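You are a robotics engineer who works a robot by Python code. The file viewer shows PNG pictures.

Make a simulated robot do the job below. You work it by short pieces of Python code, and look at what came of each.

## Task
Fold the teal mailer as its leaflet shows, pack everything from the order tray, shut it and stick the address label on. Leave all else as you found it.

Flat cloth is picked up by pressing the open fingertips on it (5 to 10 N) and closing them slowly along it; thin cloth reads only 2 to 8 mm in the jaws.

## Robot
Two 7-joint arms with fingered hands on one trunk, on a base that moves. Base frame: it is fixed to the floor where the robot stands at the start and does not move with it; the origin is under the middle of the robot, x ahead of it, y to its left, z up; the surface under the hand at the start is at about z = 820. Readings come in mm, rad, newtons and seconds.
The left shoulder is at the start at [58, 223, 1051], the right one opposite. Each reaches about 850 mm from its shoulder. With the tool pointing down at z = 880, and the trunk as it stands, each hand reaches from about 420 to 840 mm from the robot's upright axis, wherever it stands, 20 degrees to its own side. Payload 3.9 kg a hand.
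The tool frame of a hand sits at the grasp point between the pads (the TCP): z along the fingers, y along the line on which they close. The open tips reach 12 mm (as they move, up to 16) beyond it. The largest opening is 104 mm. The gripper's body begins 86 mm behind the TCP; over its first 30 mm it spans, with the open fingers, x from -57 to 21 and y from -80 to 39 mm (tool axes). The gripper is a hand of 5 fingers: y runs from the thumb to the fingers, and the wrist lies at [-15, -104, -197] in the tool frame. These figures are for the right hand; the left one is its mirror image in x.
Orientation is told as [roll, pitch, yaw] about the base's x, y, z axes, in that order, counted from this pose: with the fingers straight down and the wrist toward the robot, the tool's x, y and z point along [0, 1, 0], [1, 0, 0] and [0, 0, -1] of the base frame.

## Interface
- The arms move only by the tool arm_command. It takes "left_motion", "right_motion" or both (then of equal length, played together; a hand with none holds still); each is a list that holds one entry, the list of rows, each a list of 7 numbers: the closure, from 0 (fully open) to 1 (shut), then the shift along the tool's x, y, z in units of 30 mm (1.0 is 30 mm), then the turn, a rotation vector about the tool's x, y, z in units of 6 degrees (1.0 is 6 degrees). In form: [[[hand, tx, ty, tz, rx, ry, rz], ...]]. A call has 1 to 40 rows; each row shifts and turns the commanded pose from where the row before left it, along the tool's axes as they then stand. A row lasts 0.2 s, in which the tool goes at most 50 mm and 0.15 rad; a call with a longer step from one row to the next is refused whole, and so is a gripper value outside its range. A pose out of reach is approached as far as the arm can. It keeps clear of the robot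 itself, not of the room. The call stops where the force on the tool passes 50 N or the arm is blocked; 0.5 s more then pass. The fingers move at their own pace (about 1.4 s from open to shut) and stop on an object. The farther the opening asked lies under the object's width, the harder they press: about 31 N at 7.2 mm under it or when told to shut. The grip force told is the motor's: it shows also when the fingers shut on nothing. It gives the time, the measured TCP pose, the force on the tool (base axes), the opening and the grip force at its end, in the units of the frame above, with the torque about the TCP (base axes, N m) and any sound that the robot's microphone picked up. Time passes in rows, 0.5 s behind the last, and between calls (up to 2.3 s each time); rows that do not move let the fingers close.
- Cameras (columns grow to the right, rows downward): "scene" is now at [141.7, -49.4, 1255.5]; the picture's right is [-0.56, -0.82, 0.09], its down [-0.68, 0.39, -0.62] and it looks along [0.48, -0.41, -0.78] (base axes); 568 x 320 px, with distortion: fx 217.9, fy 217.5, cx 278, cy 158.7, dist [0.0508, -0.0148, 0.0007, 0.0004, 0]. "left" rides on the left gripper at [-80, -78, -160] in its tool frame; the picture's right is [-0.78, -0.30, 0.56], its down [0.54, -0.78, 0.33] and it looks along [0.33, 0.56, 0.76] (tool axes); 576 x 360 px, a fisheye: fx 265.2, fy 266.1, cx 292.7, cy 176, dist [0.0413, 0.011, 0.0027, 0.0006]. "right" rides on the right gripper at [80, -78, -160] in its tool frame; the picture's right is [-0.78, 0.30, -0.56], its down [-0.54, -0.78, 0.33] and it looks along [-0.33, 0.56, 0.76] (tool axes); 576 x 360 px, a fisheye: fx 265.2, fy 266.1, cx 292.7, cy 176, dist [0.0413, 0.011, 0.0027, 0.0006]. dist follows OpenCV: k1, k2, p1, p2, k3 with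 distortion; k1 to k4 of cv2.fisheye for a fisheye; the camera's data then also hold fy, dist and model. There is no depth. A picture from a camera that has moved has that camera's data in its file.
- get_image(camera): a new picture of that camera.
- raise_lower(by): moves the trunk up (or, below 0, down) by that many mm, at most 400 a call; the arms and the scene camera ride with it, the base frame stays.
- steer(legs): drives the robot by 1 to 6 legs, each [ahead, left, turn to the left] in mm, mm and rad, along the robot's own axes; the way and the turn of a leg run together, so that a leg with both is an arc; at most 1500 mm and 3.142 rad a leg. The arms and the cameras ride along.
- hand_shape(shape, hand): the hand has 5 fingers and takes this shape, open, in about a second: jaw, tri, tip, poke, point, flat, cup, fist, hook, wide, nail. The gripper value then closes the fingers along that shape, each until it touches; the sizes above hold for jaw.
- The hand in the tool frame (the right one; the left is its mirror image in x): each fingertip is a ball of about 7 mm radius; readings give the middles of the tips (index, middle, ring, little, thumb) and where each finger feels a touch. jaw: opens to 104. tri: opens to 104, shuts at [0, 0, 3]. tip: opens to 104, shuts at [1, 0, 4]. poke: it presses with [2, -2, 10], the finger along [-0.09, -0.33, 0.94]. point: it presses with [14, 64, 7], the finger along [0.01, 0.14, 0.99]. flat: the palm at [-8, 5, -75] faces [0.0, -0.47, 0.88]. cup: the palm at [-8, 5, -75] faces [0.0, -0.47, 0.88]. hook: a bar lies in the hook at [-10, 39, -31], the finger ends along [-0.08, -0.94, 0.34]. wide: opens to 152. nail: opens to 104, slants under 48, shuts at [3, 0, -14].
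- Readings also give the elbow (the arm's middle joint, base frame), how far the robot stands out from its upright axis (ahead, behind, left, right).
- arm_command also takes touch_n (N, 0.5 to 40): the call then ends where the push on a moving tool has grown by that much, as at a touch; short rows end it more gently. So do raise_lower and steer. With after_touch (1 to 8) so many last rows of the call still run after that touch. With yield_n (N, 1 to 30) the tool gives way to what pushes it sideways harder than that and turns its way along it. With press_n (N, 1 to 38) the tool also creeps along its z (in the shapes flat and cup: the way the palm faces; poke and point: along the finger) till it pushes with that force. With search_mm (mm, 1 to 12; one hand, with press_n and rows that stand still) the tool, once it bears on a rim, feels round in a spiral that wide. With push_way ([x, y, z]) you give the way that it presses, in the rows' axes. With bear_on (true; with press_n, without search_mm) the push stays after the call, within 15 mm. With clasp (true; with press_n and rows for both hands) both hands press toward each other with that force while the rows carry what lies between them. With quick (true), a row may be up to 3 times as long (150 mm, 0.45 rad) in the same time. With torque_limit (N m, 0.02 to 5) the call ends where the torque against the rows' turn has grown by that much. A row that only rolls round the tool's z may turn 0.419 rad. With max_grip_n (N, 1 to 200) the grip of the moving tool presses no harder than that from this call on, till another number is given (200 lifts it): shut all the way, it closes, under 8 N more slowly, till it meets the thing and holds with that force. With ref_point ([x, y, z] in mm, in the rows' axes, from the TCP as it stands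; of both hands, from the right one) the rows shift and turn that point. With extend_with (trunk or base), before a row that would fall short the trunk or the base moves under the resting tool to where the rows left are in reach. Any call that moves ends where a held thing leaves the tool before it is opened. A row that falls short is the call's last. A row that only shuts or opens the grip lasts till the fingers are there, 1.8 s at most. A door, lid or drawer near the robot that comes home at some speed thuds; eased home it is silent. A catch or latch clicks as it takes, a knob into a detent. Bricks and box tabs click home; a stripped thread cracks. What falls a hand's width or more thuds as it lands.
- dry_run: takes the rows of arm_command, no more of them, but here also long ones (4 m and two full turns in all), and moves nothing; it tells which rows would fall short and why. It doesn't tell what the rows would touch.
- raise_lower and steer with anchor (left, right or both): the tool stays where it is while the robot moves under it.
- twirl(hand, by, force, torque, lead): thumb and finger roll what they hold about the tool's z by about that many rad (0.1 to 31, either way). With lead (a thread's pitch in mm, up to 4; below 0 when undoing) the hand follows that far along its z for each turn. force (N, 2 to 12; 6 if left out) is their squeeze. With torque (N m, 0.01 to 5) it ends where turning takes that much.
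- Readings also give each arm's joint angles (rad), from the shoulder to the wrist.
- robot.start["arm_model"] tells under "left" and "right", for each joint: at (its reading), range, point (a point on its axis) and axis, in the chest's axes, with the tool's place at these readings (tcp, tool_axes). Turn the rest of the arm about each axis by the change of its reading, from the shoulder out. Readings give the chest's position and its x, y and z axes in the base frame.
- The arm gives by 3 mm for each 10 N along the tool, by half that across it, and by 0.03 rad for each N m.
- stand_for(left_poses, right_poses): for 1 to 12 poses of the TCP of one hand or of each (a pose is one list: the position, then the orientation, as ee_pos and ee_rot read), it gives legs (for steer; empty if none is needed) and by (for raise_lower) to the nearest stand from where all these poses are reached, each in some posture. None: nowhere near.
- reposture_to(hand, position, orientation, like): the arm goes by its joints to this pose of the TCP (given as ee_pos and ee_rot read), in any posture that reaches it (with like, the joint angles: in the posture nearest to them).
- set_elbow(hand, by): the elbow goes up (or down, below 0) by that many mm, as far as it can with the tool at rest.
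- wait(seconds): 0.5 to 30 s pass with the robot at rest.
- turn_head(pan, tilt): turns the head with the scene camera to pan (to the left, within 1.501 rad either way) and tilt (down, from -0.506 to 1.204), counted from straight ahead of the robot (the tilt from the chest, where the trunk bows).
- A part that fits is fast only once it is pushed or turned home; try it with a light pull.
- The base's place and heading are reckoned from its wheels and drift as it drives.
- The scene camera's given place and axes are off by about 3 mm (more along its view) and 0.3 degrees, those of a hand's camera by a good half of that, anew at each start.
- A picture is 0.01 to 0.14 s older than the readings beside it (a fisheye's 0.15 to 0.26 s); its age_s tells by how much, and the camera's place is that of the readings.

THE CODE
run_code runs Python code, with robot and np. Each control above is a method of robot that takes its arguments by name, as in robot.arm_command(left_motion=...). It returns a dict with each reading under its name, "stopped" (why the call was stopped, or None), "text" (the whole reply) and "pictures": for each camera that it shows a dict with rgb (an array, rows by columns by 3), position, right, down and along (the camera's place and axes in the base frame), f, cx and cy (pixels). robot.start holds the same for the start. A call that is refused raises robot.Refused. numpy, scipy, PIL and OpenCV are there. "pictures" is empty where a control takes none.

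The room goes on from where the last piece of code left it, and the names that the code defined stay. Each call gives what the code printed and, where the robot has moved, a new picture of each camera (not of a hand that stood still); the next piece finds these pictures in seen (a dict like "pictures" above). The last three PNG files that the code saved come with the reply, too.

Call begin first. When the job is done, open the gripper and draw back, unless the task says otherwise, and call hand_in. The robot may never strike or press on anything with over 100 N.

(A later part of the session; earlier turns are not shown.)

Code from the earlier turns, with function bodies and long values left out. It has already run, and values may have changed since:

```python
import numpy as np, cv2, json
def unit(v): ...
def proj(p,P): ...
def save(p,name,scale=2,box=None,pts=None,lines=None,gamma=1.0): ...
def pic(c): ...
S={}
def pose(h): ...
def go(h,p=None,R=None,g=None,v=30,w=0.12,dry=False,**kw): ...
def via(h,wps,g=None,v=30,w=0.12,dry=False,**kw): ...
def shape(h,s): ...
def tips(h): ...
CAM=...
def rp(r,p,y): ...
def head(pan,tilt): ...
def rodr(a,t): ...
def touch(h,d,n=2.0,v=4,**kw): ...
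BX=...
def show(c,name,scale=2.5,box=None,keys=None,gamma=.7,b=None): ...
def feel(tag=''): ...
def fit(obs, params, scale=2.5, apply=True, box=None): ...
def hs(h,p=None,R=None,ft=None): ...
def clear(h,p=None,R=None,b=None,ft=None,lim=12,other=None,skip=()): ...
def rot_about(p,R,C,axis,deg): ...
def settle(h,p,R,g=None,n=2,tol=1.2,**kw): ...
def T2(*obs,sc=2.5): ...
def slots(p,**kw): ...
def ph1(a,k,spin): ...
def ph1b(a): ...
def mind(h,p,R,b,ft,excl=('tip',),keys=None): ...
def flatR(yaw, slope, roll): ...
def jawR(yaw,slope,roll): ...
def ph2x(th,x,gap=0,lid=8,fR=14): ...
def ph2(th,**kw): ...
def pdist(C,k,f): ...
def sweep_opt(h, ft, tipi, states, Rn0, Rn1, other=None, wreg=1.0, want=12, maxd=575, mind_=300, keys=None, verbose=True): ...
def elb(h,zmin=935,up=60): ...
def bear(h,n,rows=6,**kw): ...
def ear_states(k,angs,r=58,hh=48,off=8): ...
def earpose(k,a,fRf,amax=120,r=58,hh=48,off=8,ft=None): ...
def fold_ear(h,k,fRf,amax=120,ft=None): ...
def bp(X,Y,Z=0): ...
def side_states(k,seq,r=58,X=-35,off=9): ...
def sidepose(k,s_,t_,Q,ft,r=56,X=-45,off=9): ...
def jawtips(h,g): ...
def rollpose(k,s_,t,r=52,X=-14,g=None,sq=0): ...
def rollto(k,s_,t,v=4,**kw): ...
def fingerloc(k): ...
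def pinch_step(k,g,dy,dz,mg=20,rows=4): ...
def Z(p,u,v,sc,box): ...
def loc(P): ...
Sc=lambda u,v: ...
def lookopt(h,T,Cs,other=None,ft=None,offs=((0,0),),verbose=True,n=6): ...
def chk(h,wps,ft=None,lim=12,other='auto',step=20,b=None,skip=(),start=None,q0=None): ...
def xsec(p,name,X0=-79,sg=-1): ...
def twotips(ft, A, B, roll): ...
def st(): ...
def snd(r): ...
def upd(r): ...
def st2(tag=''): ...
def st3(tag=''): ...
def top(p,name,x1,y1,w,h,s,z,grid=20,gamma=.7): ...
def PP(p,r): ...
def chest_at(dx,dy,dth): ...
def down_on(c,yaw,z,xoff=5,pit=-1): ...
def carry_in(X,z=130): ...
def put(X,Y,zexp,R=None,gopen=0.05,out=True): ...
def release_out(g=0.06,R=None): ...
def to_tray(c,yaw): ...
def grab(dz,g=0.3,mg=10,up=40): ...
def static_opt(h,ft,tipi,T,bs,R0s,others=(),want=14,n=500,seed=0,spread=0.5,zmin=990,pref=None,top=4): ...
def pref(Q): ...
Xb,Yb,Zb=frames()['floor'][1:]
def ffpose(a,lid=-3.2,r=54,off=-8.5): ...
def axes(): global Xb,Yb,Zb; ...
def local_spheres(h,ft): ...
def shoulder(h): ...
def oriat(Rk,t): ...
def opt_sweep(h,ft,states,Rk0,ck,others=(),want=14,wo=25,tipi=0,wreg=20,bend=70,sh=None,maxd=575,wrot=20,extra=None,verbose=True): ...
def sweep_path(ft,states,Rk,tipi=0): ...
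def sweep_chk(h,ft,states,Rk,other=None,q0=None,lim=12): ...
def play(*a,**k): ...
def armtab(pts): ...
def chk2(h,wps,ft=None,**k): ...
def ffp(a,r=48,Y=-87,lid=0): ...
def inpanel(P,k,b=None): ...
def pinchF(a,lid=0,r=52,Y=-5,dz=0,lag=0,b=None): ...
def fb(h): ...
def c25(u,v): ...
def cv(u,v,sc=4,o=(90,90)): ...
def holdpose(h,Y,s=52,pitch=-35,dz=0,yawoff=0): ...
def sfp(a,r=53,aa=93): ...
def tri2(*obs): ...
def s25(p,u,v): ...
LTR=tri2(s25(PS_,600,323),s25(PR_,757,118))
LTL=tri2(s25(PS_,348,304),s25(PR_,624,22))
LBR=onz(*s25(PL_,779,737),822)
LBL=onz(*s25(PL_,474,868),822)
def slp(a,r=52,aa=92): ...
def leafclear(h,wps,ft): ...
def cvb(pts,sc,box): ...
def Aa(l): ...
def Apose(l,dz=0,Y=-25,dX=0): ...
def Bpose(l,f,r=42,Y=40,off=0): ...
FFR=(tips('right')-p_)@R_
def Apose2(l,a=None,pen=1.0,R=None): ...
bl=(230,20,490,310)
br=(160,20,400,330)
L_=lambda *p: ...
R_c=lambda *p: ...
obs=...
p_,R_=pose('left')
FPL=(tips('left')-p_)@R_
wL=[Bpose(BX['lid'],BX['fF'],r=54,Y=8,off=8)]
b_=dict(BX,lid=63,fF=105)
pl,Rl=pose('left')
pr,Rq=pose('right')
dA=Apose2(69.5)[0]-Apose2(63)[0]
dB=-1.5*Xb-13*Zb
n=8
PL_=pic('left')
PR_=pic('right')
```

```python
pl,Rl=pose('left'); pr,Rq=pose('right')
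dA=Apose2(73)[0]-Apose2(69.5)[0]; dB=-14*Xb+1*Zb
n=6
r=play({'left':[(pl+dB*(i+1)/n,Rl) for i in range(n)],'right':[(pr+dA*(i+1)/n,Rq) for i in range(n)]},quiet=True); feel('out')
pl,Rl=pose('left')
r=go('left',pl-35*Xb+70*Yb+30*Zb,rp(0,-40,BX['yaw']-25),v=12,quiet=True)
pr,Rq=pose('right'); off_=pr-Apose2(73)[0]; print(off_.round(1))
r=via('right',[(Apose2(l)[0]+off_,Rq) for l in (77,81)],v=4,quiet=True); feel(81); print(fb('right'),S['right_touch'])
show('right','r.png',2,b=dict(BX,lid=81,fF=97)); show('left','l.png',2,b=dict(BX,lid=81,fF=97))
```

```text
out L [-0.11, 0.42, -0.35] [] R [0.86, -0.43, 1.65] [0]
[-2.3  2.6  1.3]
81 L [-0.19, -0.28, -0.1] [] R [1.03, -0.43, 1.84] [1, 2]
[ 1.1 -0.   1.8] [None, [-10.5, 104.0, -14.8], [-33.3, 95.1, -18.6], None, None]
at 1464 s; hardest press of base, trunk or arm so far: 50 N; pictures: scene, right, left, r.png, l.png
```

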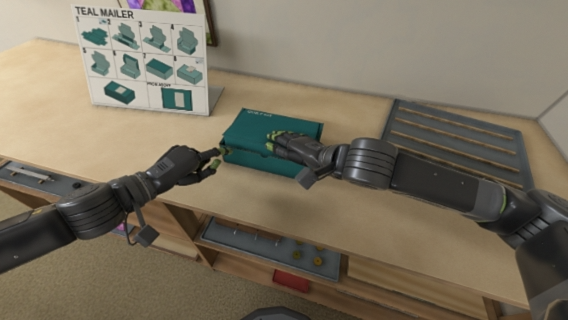

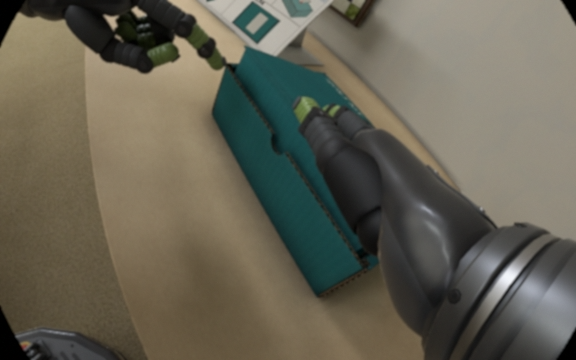

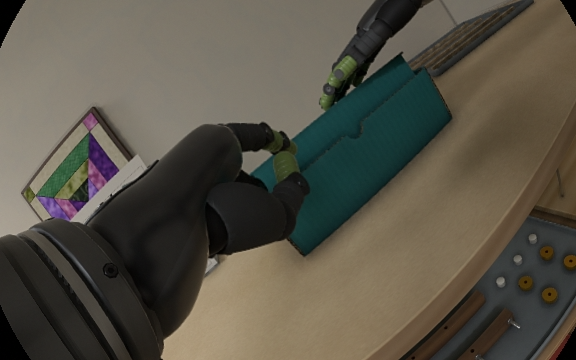

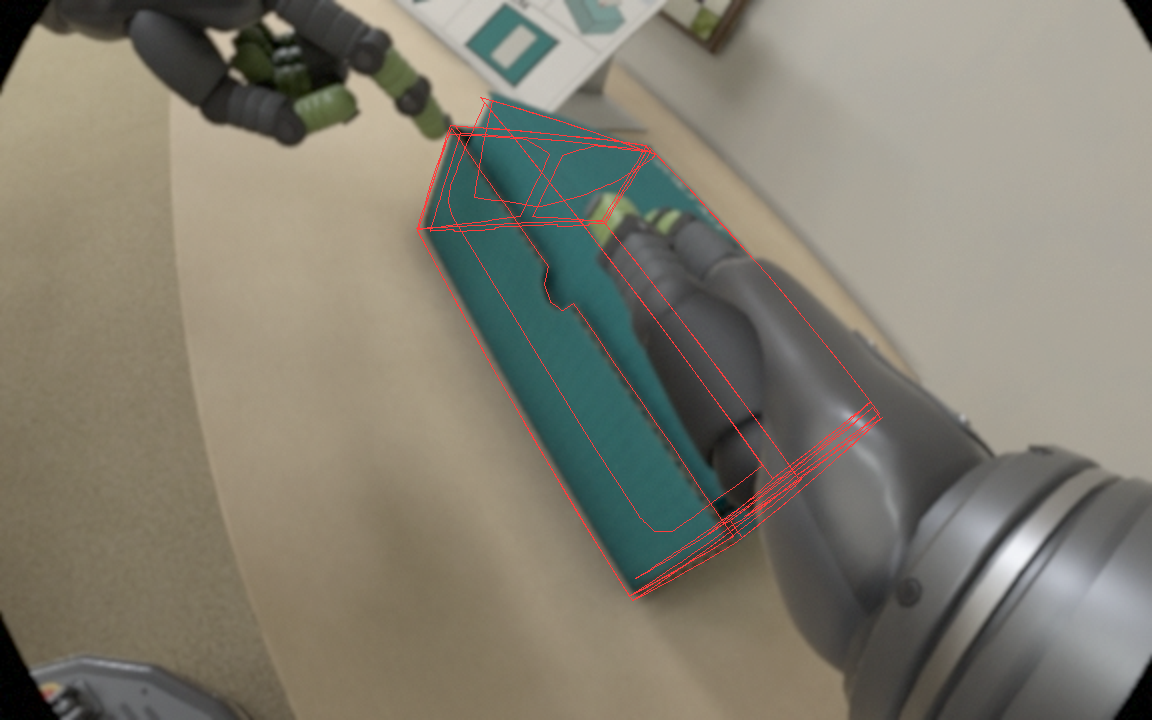

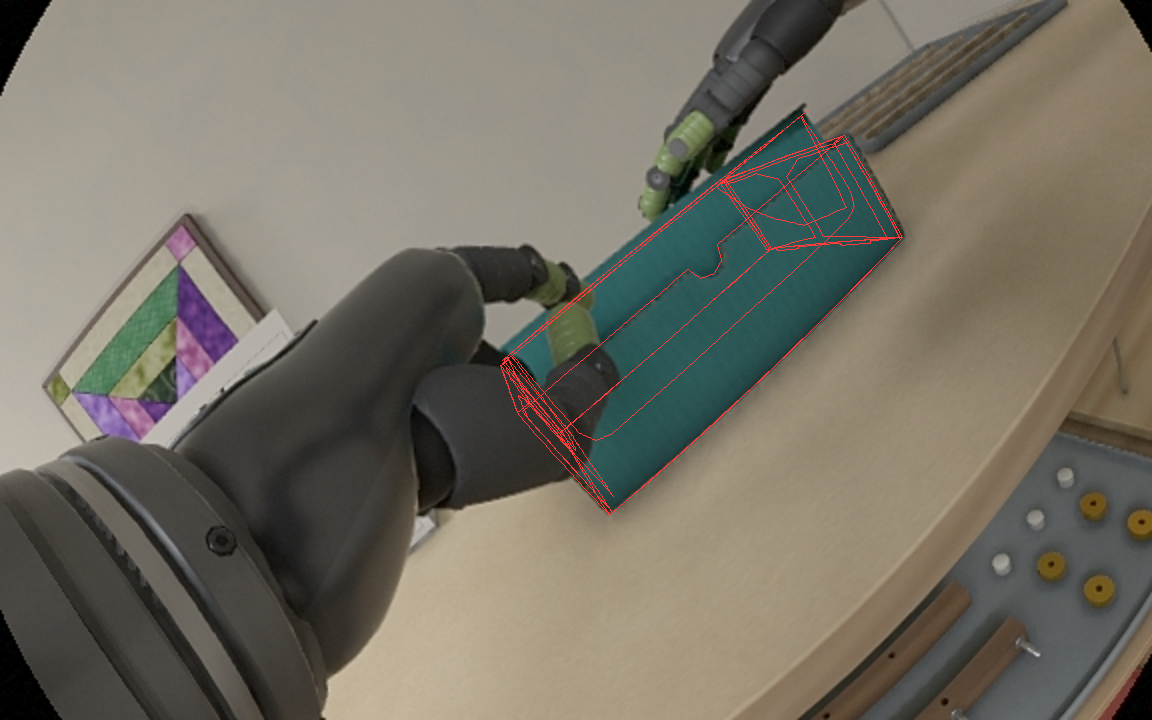

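```python
for l in (85,88,90,92,94):
    r=via('right',[(Apose2(l)[0]+off_,Rq)],v=3,quiet=True); feel(l); print('  ',fb('right'),[loc(t)[2] for t in tips('right')])
    if fb('right')[2]>6: break
show('right','r.png',2,b=dict(BX,lid=90,fF=97)); PL_=pic('left'); save(PL_,'l.png',5,box=(240,30,480,280),gamma=0.6)
```

```text
85 L [0.36, -0.33, 0.05] [] R [-0.36, -0.42, 1.62] [2]
   [-0.2 -0.5  1.6] [np.float64(103.6), np.float64(95.9), np.float64(93.2), np.float64(94.7), np.float64(122.2)]
88 L [-0.33, 0.15, 0.29] [] R [0.67, -0.38, 1.4] [2]
   [ 0.8 -0.1  1.4] [np.float64(98.6), np.float64(90.9), np.float64(88.2), np.float64(89.6), np.float64(117.0)]
90 L [-0.47, 0.16, -0.47] [] R [0.83, -0.36, 1.13] [2]
   [ 0.9 -0.   1.1] [np.float64(95.5), np.float64(87.8), np.float64(84.2), np.float64(86.6), np.float64(113.9)]
92 L [0.38, -0.02, -0.23] [] R [-0.66, 0.07, 1.27] [2]
   [-0.6 -0.2  1.3] [np.float64(93.0), np.float64(85.3), np.float64(81.8), np.float64(84.1), np.float64(111.4)]
94 L [-0.06, -0.21, -0.25] [] R [-0.27, -0.05, 2.01] [2]
   [-0.2 -0.1  2. ] [np.float64(88.1), np.float64(80.3), np.float64(77.0), np.float64(78.8), np.float64(106.6)]
at 1471 s; hardest press of base, trunk or arm so far: 50 N; pictures: scene, right, r.png, l.png
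```

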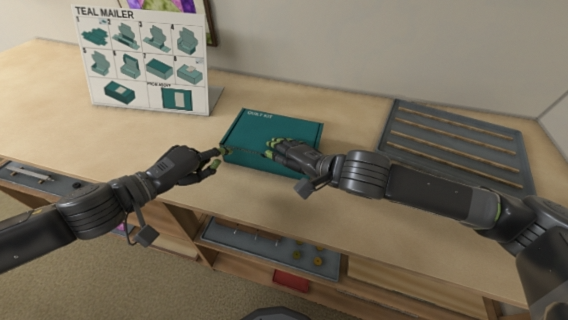

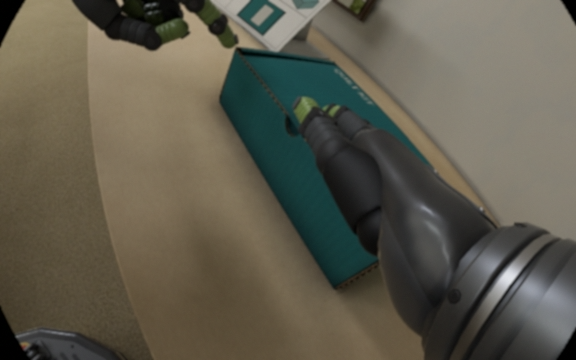

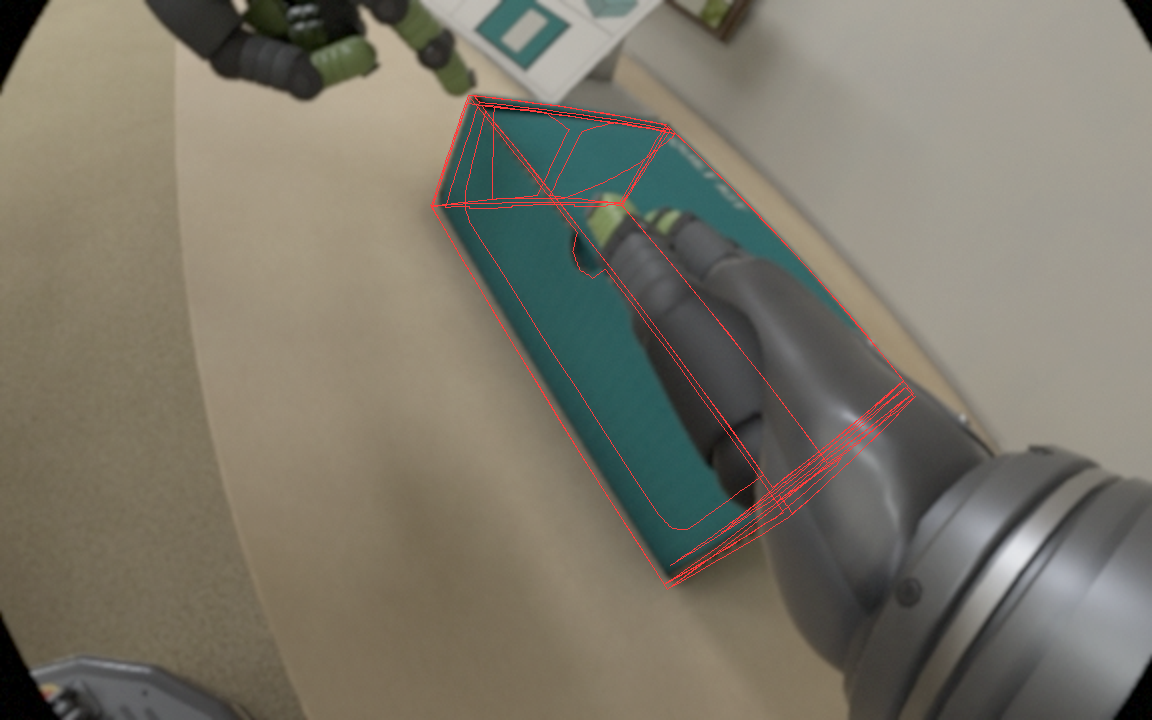

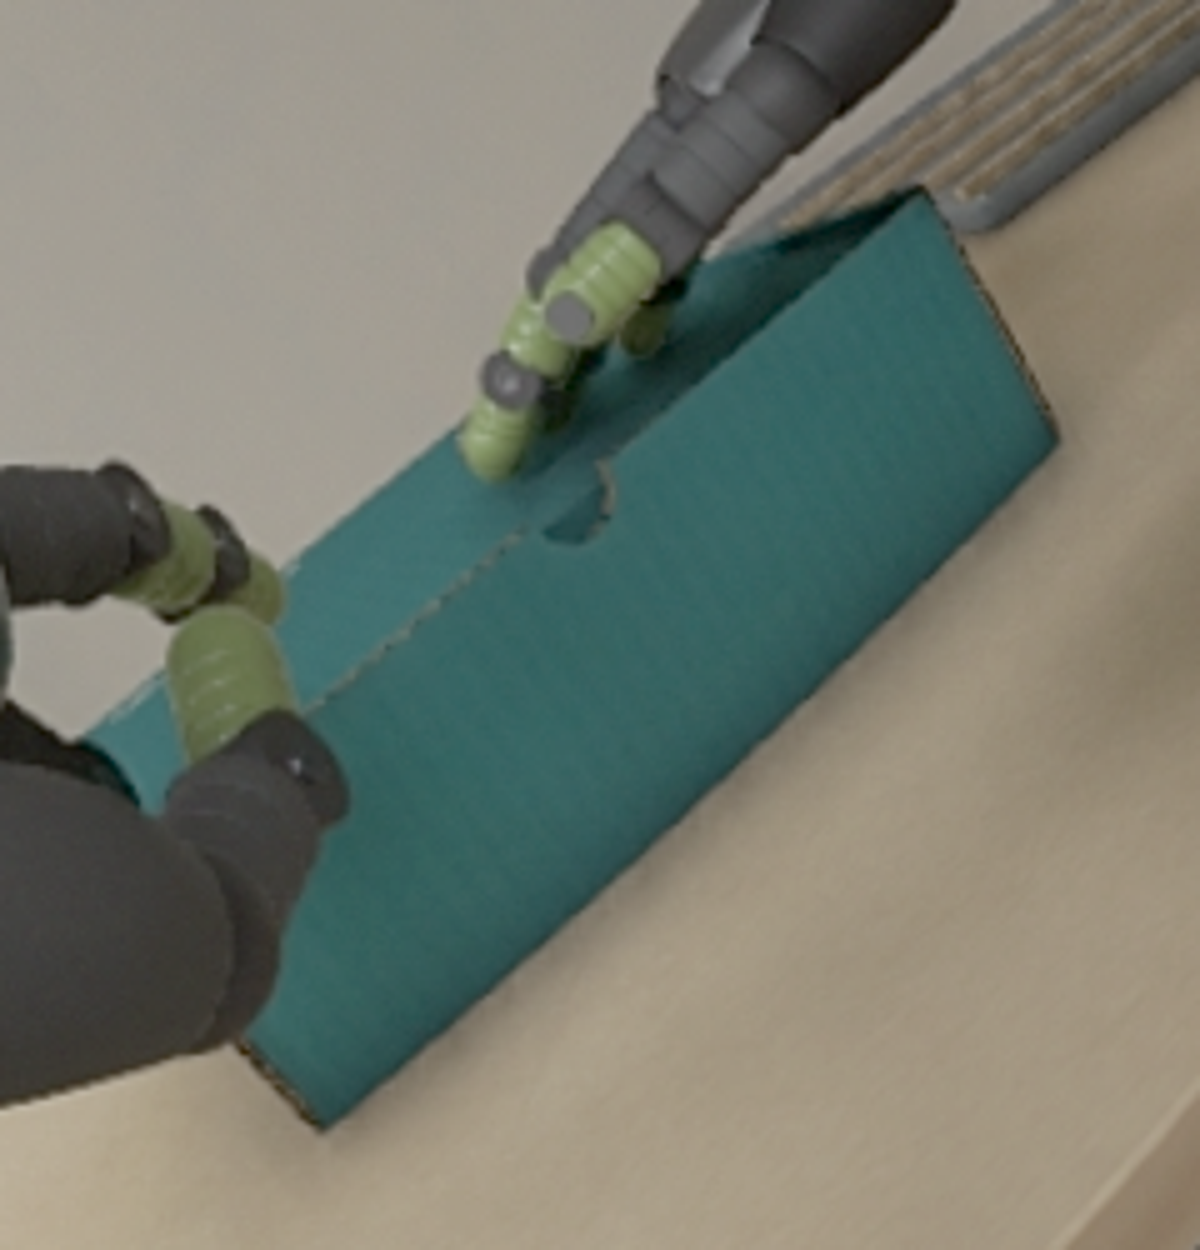

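```python
BX.update(lid=92.5,fF=96)
pl,Rl=pose('left')
r=go('left',pl+np.array([0,30,110.]),Rl,v=20,quiet=True)
shape('left','poke'); p_,R_=pose('left'); FKL=(tips('left')-p_)@R_; print(FKL.round(1))
RK=rp(0,-19,BX['yaw']-15); tipK=np.array([-2,-2,10.])
pK=bp(79,35,77.3)-RK@tipK
wL=[(pK+np.array([0,0,90.])-60*Xb+30*Yb,RK),(pK+np.array([0,0,25.]),RK)]
chk2('left',wL+[(pK+np.array([0,0,2.]),RK)],FKL,lim=12,other=hs('right',ft=FFR)); print(leafclear('left',wL,FKL))
```

```text
[[ -2.    4.2   4.1]
 [  9.3  -4.2 -44.8]
 [ 25.   -6.4 -52. ]
 [ 39.2  -9.2 -55.7]
 [-10.7   1.1 -39.2]]
   17 [705. -54. 911.] ik 0 B:tip0 3 | lid:tip0 3
n 18 ik worst 0.0 margin 0.26 elbow zmin 1036 end elbow [ 396.  291. 1036.]
   arm-table clearance min 162
203
at 1474 s; hardest press of base, trunk or arm so far: 50 N; pictures: scene, left
```

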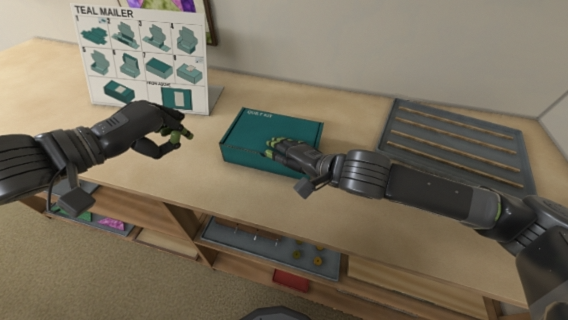

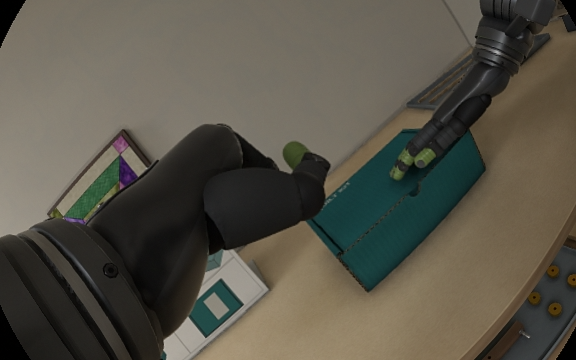

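```python
pK=bp(78.5,35,77.3+7)-RK@FKL[0]
wL=[(pK+np.array([0,0,90.])-60*Xb+30*Yb,RK),(pK+np.array([0,0,22.]),RK)]
r=via('left',wL,v=20); print(loc(tips('left')[0]))
PL_=pic('left'); show(PL_,'l.png',3,box=(200,60,576,360)); show('right','r.png',3,box=(200,0,500,300))
```

```text
| right_touch: [-, -, [-34.4, 95.5, -19.5], -, -]
  | left joints allow a turn about the tool's z of: [0.175, -2.094]
  | hardest press of base, trunk or arm so far: 50 N
  | stops so far: 1
left [701.2, -53.4, 930.9] rpy [0.1, -19.1, -35.9] F [-0.6, -0.6, -0.4] w 0.0 g 0.0
[ 76.8  34.3 106.8]
at 1478 s; hardest press of base, trunk or arm so far: 50 N; pictures: scene, left, l.png, r.png
```

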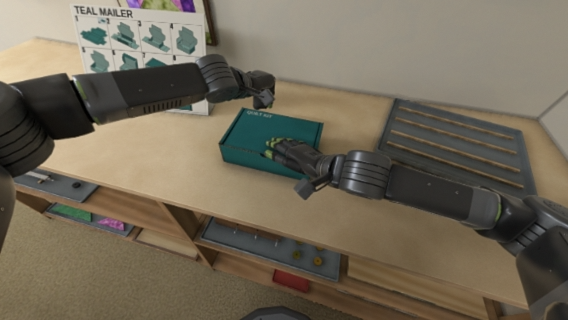

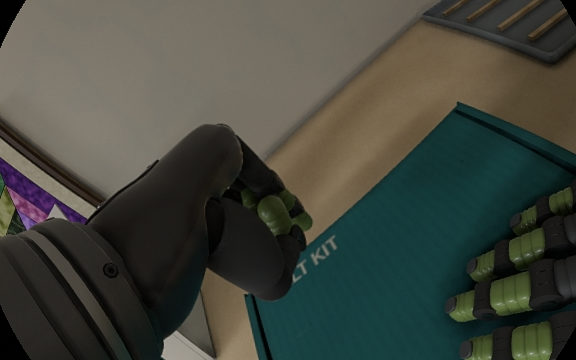

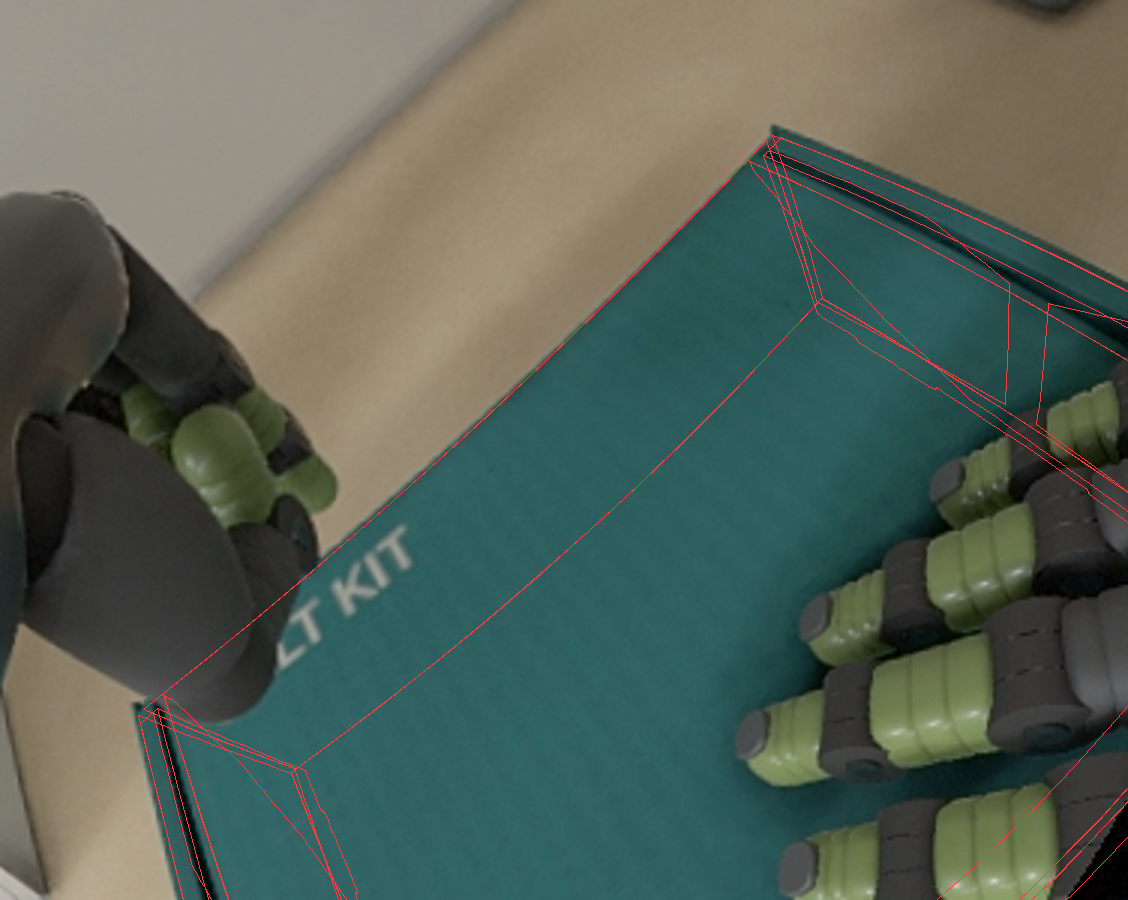

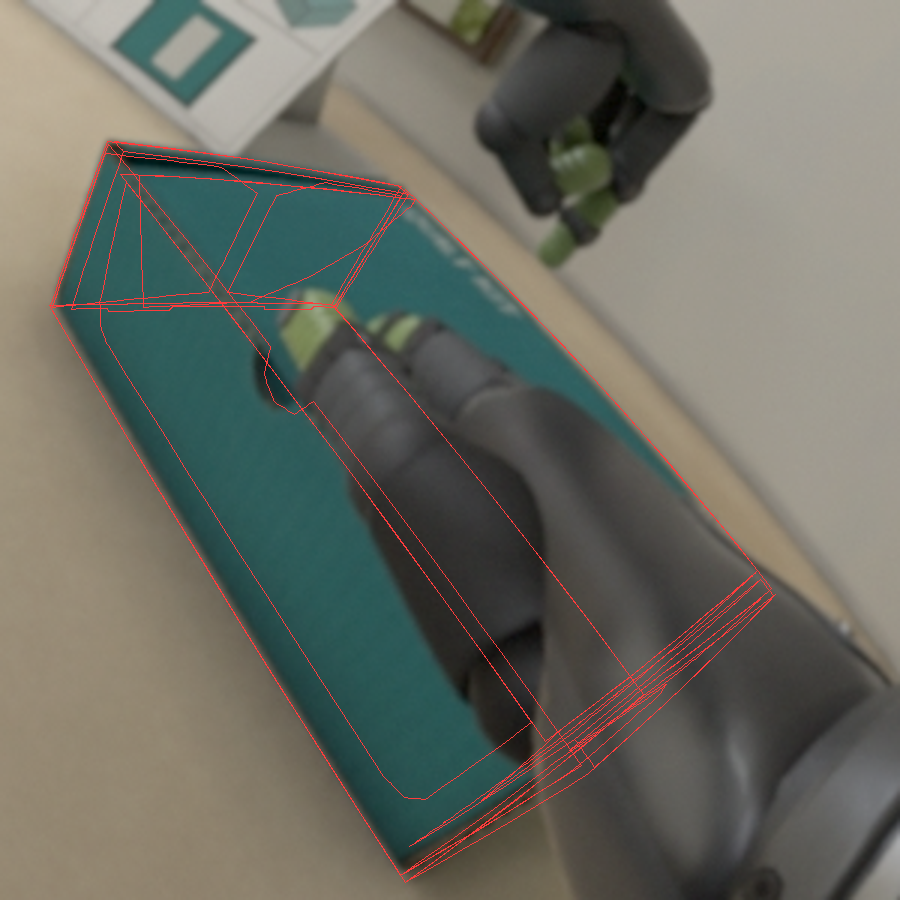

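```python
r=go('left',pK+2*Xb+np.array([0,0,8.]),RK,v=6,quiet=True)
r=touch('left',np.array([0,0,-14.]),n=3,v=2); print(loc(tips('left')[0]))
p_,R_=pose('left')
r=bear('left',15,rows=8,push_way=(R_.T@np.array([0,0,-1.])).tolist()); print(loc(tips('left')[0]),S['left_touch'])
for k in range(4):
    upd(robot.wait(seconds=5)); print(k,fb('left'),fb('right'),loc(tips('left')[0]))
```

```text
STOPPED: stopped in row 7 (left hand): the force on the tool changed by as much as was asked; the commanded pose now lies on the row's line, as far along as the tool got
  | left_touch: [[-5.5, 2.7, 11.3], -, -, -, -]
  | right_touch: [-, -, [-33.8, 95.6, -18.6], -, -]
  | left joints allow a turn about the tool's z of: [0.175, -2.094]
  | hardest press of base, trunk or arm so far: 50 N
  | stops so far: 1
  | stopped in row 7 (left hand): the force on the tool changed by as much as was asked; the commanded pose now lies on the row's line, as far along as the tool got
left [702.7, -51.0, 907.6] rpy [-0.1, -19.1, -35.4] F [0.2, 1.3, 1.7] w 0.0 g 0.1
[77.4 37.1 83.5]
  | left_mean force: [-0.66, 1.98, 12.36]
  | left_still pressing with: 15
  | left_touch: [[-4.5, 3.8, 11.0], -, -, -, -]
  | right_mean force: [0.36, -0.28, 1.87]
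  | right_touch: [-, -, [-32.7, 95.1, -16.8], -, -]
  | left joints allow a turn about the tool's z of: [0.175, -2.094]
  | hardest press of base, trunk or arm so far: 50 N
  | stops so far: 1
left [702.2, -50.9, 907.2] rpy [-0.2, -19.9, -35.4] F [-0.5, 3.1, 14.2] w 0.0 g 0.1
[76.9 37.  83.1] [[-4.5, 3.8, 11.0], None, None, None, None]
0 [ 1.2  1.3 15.7] [ 0.1 -0.1  1. ] [75.5 34.6 82.4]
1 [-1.2 -1.9 15. ] [0.  0.1 0.9] [72.2 35.6 82.5]
2 [-0.3 -1.5 14.7] [-0.   0.   0.9] [76.3 34.1 80.3]
3 [-1.2 -1.1 15.7] [0.2 0.  0.6] [77.  33.8 81.6]
at 1503 s; hardest press of base, trunk or arm so far: 50 N; pictures: scene, left
```

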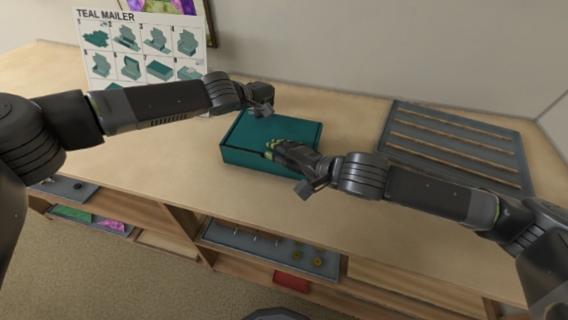

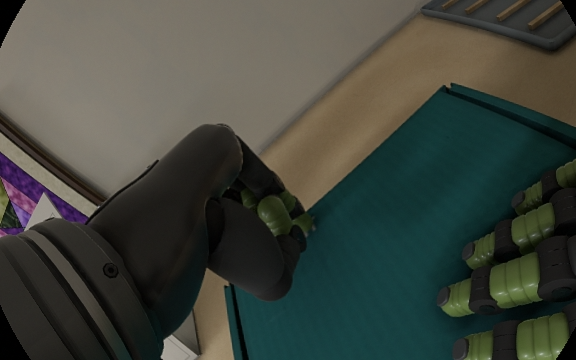

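```python
pl,Rl=pose('left')
r=go('left',pl+np.array([0,0,25.]),Rl,v=4,quiet=True)
upd(robot.wait(seconds=3)); print(fb('left'),fb('right'),[loc(t)[2] for t in tips('right')])
PL_=pic('left'); save(PL_,'l.png',3,box=(200,60,576,360),gamma=0.6)
```

```text
[-0.  -0.1  0.1] [-0.1 -0.   0.9] [np.float64(89.3), np.float64(81.6), np.float64(79.3), np.float64(79.9), np.float64(107.4)]
at 1508 s; hardest press of base, trunk or arm so far: 50 N; pictures: scene, left, l.png
```

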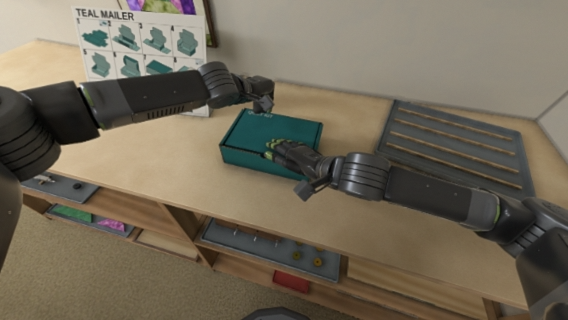

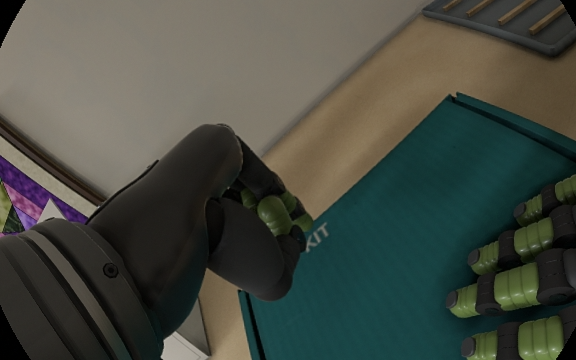

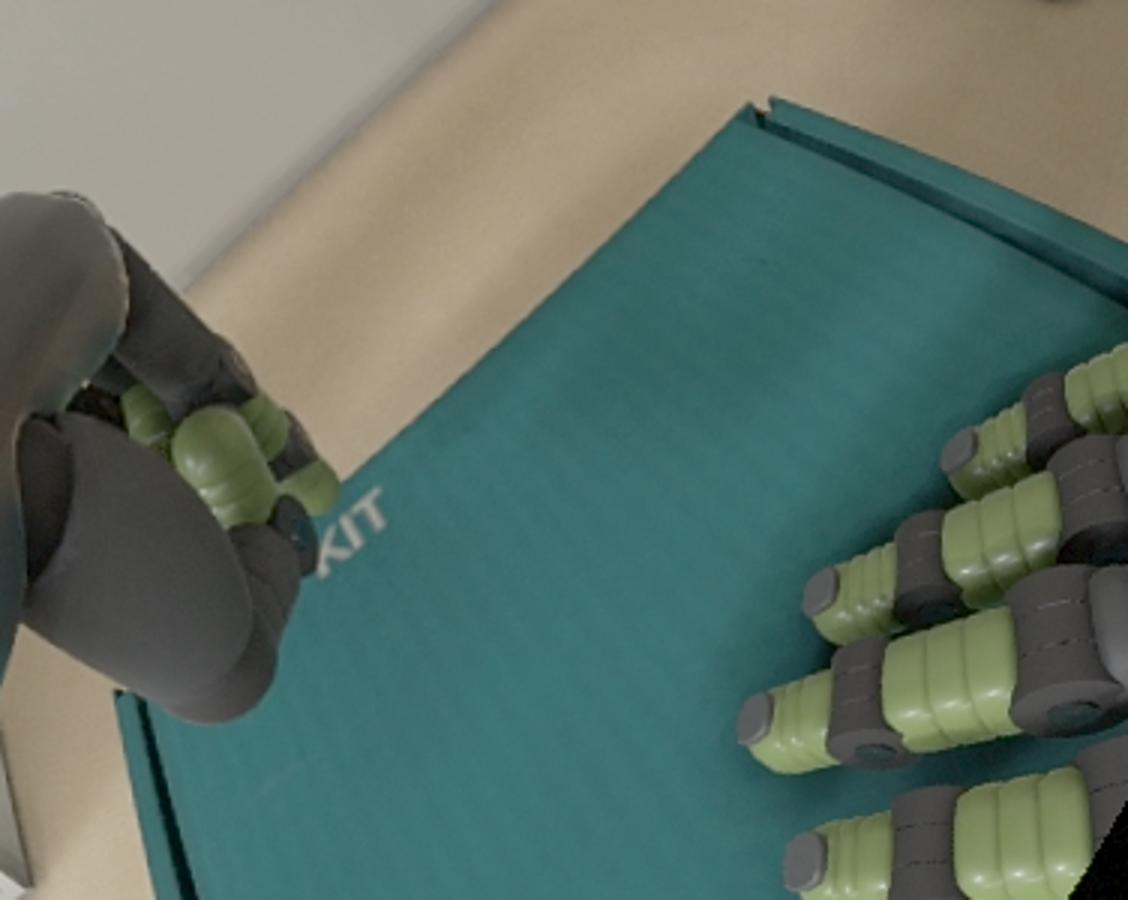

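```python
RB=rp(0,-38,BX['yaw']-22); pBo=bp(-140,95,135)-RB@FPL[0]
pl,Rl=pose('left')
wL=[(pl+np.array([0,0,60.])+40*Yb,Rl),(pBo+np.array([0,20,70.]),RB),(pBo,RB)]
chk2('left',wL,FKL,lim=15,other=hs('right',ft=FFR))
r=via('left',wL,v=22,quiet=True)
pr,Rq=pose('right')
for dz in (5,10,15,20):
    r=go('right',pr+np.array([0,0,dz]),Rq,v=3,quiet=True); upd(robot.wait(seconds=1.5)); print(dz,fb('right'),loc(tips('right')[2]),S['right_touch'] if 'right_touch' in S else None)
PL_=pic('left'); show(PL_,'l.png',4,box=(240,30,500,280),b=dict(BX,lid=86))
```

```text
n 22 ik worst 0.0 margin 0.17 elbow zmin 1028 end elbow [ 171.  511. 1028.]
   arm-table clearance min 145
5 [-0.1 -0.1  0.2] [-21.6 -29.5  84.2] None
10 [-0.2 -0.2 -0. ] [-20.7 -31.   89.7] None
15 [ 0.1 -0.  -0.1] [-23.2 -31.1  96. ] None
20 [-0.1 -0.1  0. ] [-20.8 -31.7  99.3] None
at 1521 s; hardest press of base, trunk or arm so far: 50 N; pictures: scene, right, left, l.png
```

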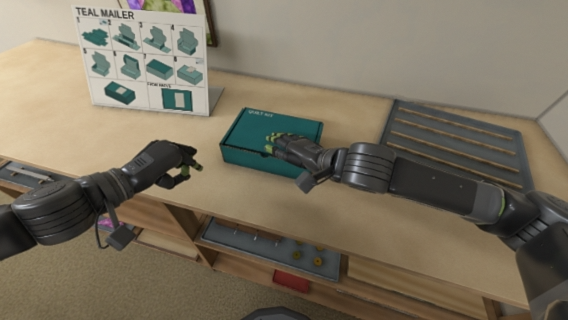

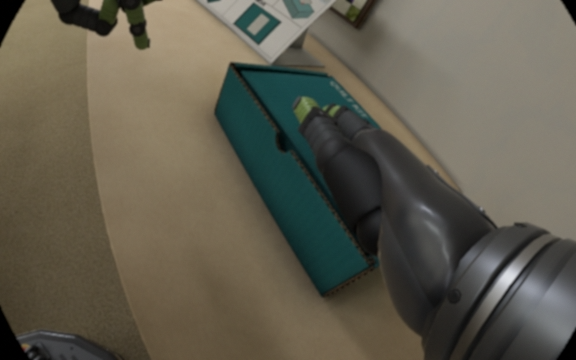

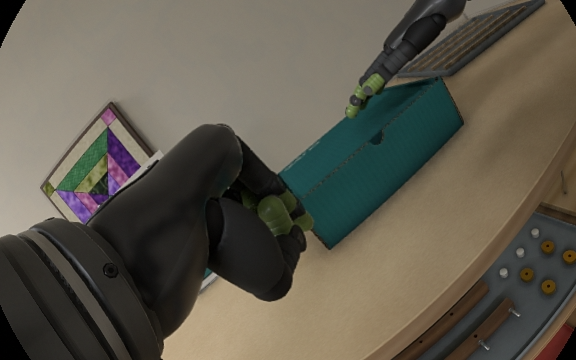

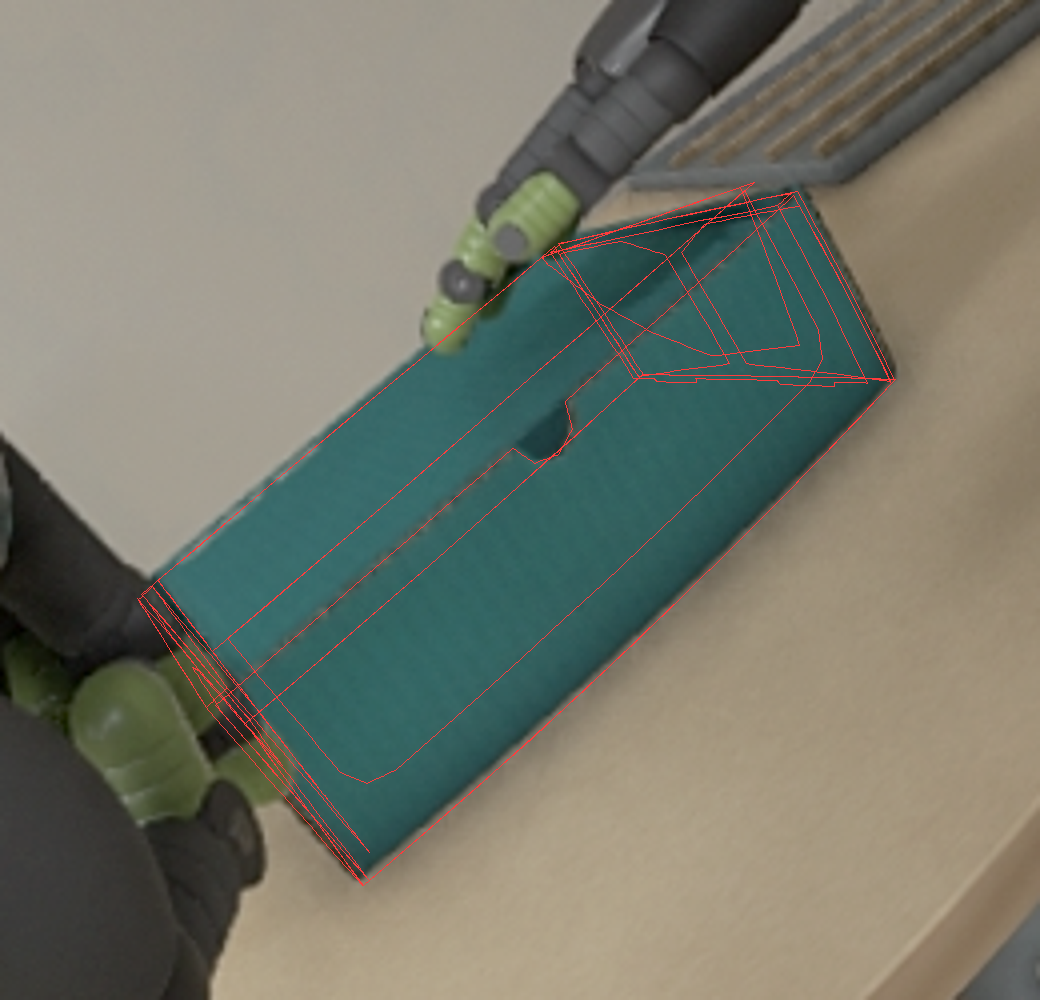

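```python
BX.update(lid=90.5)
pr,Rq=pose('right')
r=via('right',[(pr+np.array([0,0,70.]),Rq),(np.array([560,-300,1080.]),rp(0,-25,0))],v=25,quiet=True)
pl,Rl=pose('left'); r=go('left',pl+np.array([20,60,110.]),Rl,v=25,quiet=True)
shape('left','fist')
# camera looking at the leaflet's lower right part
Tl=(LBR*0.68+LBL*0.32)*0.72+(LTR*0.68+LTL*0.32)*0.28
nl=unit(np.cross(LTR-LBR,LBL-LBR)); nl=nl if nl[0]<0 else -nl; print(Tl.round(),nl.round(2))
cpos,cax=CAM['left']
best=None
for ro in range(-40,41,10):
  for pi in range(-90,-19,10):
    for ya in range(-50,61,10):
        R_=rp(ro,pi,ya)
        for dist in (290,):
            C_=Tl+nl*dist; p_=C_-R_@cpos; d=(R_@cax).T@(Tl-C_); u,v=d[0]/d[2],d[1]/d[2]
            if d[2]<0: continue
            c=(u-0.45)**2+(v-0.05)**2+1e-5*(ro**2+(pi+50)**2+ya**2)
            if best is None or c<best[0]: best=(c,ro,pi,ya,p_,u,v)
print(best)
wL=[(best[4],rp(*best[1:4]))]
chk2('left',wL,FKL,lim=25); print(leafclear('left',wL,FKL))
```

```text
[876. 272. 897.] [-0.87  0.19  0.46]
(np.float64(0.0052367115186404654), -10, -40, 0, array([794.69733943, 379.20519317, 949.87187193]), np.float64(0.4846550604692192), np.float64(0.004880843286745403))
n 18 ik worst 0.0 margin 0.33 elbow zmin 1045 end elbow [ 290.  453. 1045.]
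   arm-table clearance min 147
104
at 1528 s; hardest press of base, trunk or arm so far: 50 N; pictures: scene, right, left
```

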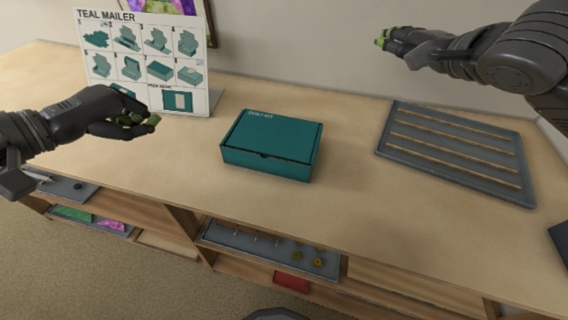

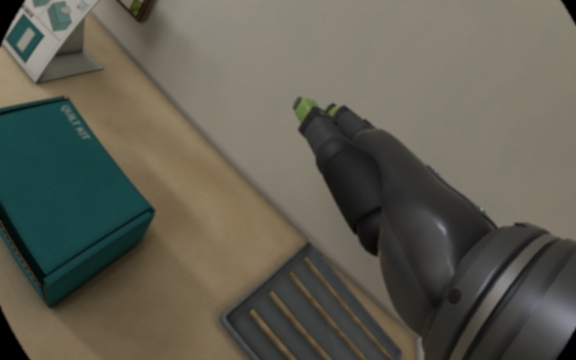

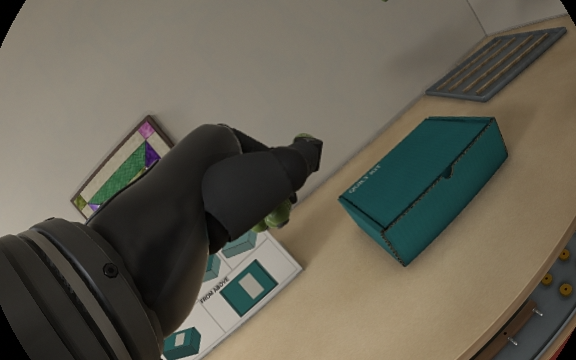

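```python
r=via('left',wL,v=25,quiet=True); upd(robot.wait(seconds=0.6))
PLf=pic('left')
import cv2
from PIL import Image
def rectify(p,O,U,V,w,h,s,name,gamma=0.8):
    uu,vv=np.meshgrid(np.arange(int(w*s))/s,np.arange(int(h*s))/s)
    P=O+uu[...,None]*U+vv[...,None]*V
    q=np.array(proj(p,P.reshape(-1,3))).reshape(uu.shape+(2,)).astype(np.float32)
    im=cv2.remap(np.array(p['rgb']),q[...,0],q[...,1],cv2.INTER_CUBIC)
    im=(255*(im/255.)**gamma).astype(np.uint8); Image.fromarray(im).save(name); return im
U_=unit(LBR-LBL); V_=unit(LBR-LTR); O_=LBR-U_*330-V_*240
rectify(PLf,O_,U_,V_,345,250,4,'leaf.png')
```

```text
at 1532 s; hardest press of base, trunk or arm so far: 50 N; pictures: scene, left, leaf.png
```

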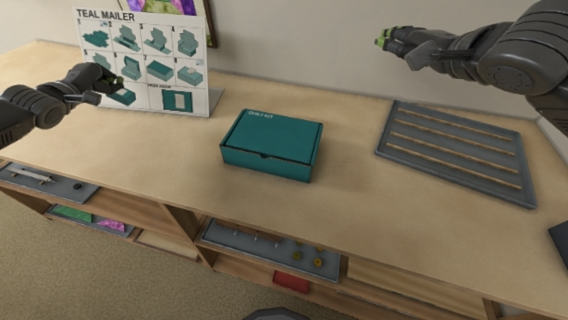

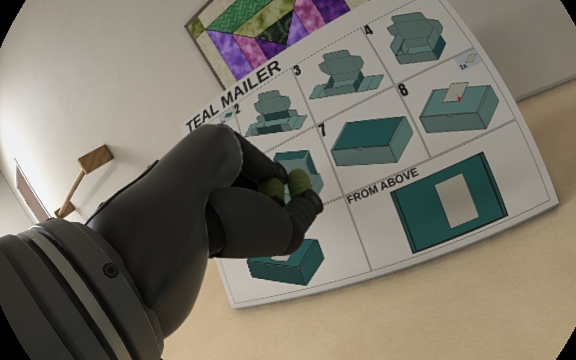

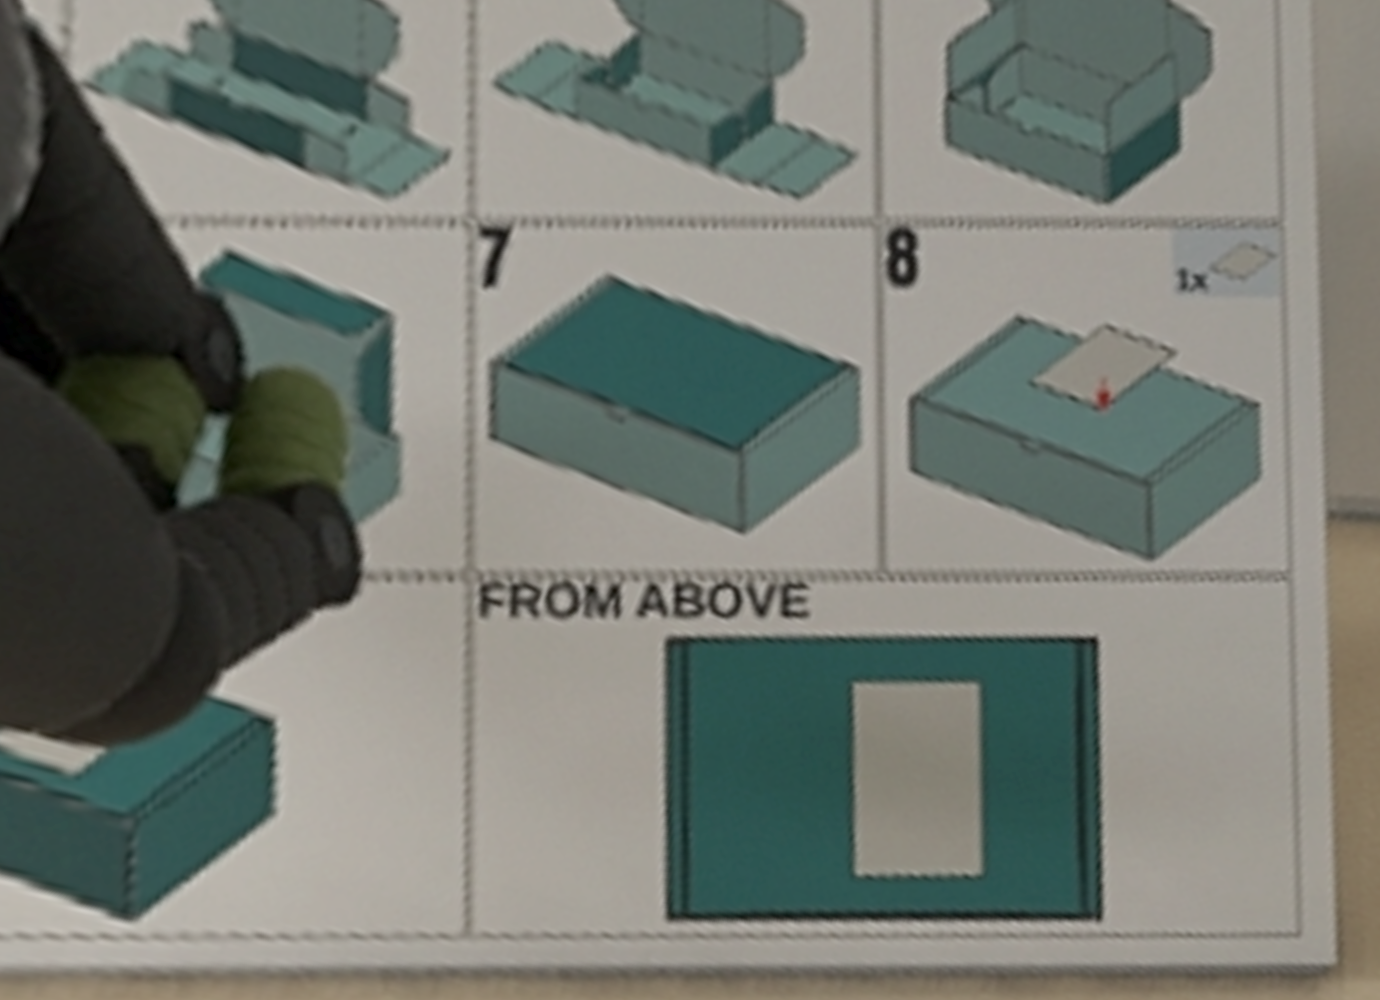

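```python
wL=[(np.array([660,330,1060.]),rp(-10,-35,-20))]
chk2('left',wL,FKL,lim=25); r=via('left',wL,v=25,quiet=True)
head(-1.15,0.62); PS1=pic('scene'); save(PS1,'s.png',2.5,gamma=0.8); print(S['right_elbow'])
```

```text
n 10 ik worst 0.0 margin 0.04 elbow zmin 1105 end elbow [ 198.  498. 1198.]
   arm-table clearance min 159
[232.0, -537.3, 1080.1]
at 1536 s; hardest press of base, trunk or arm so far: 50 N; pictures: scene, left, s.png
```

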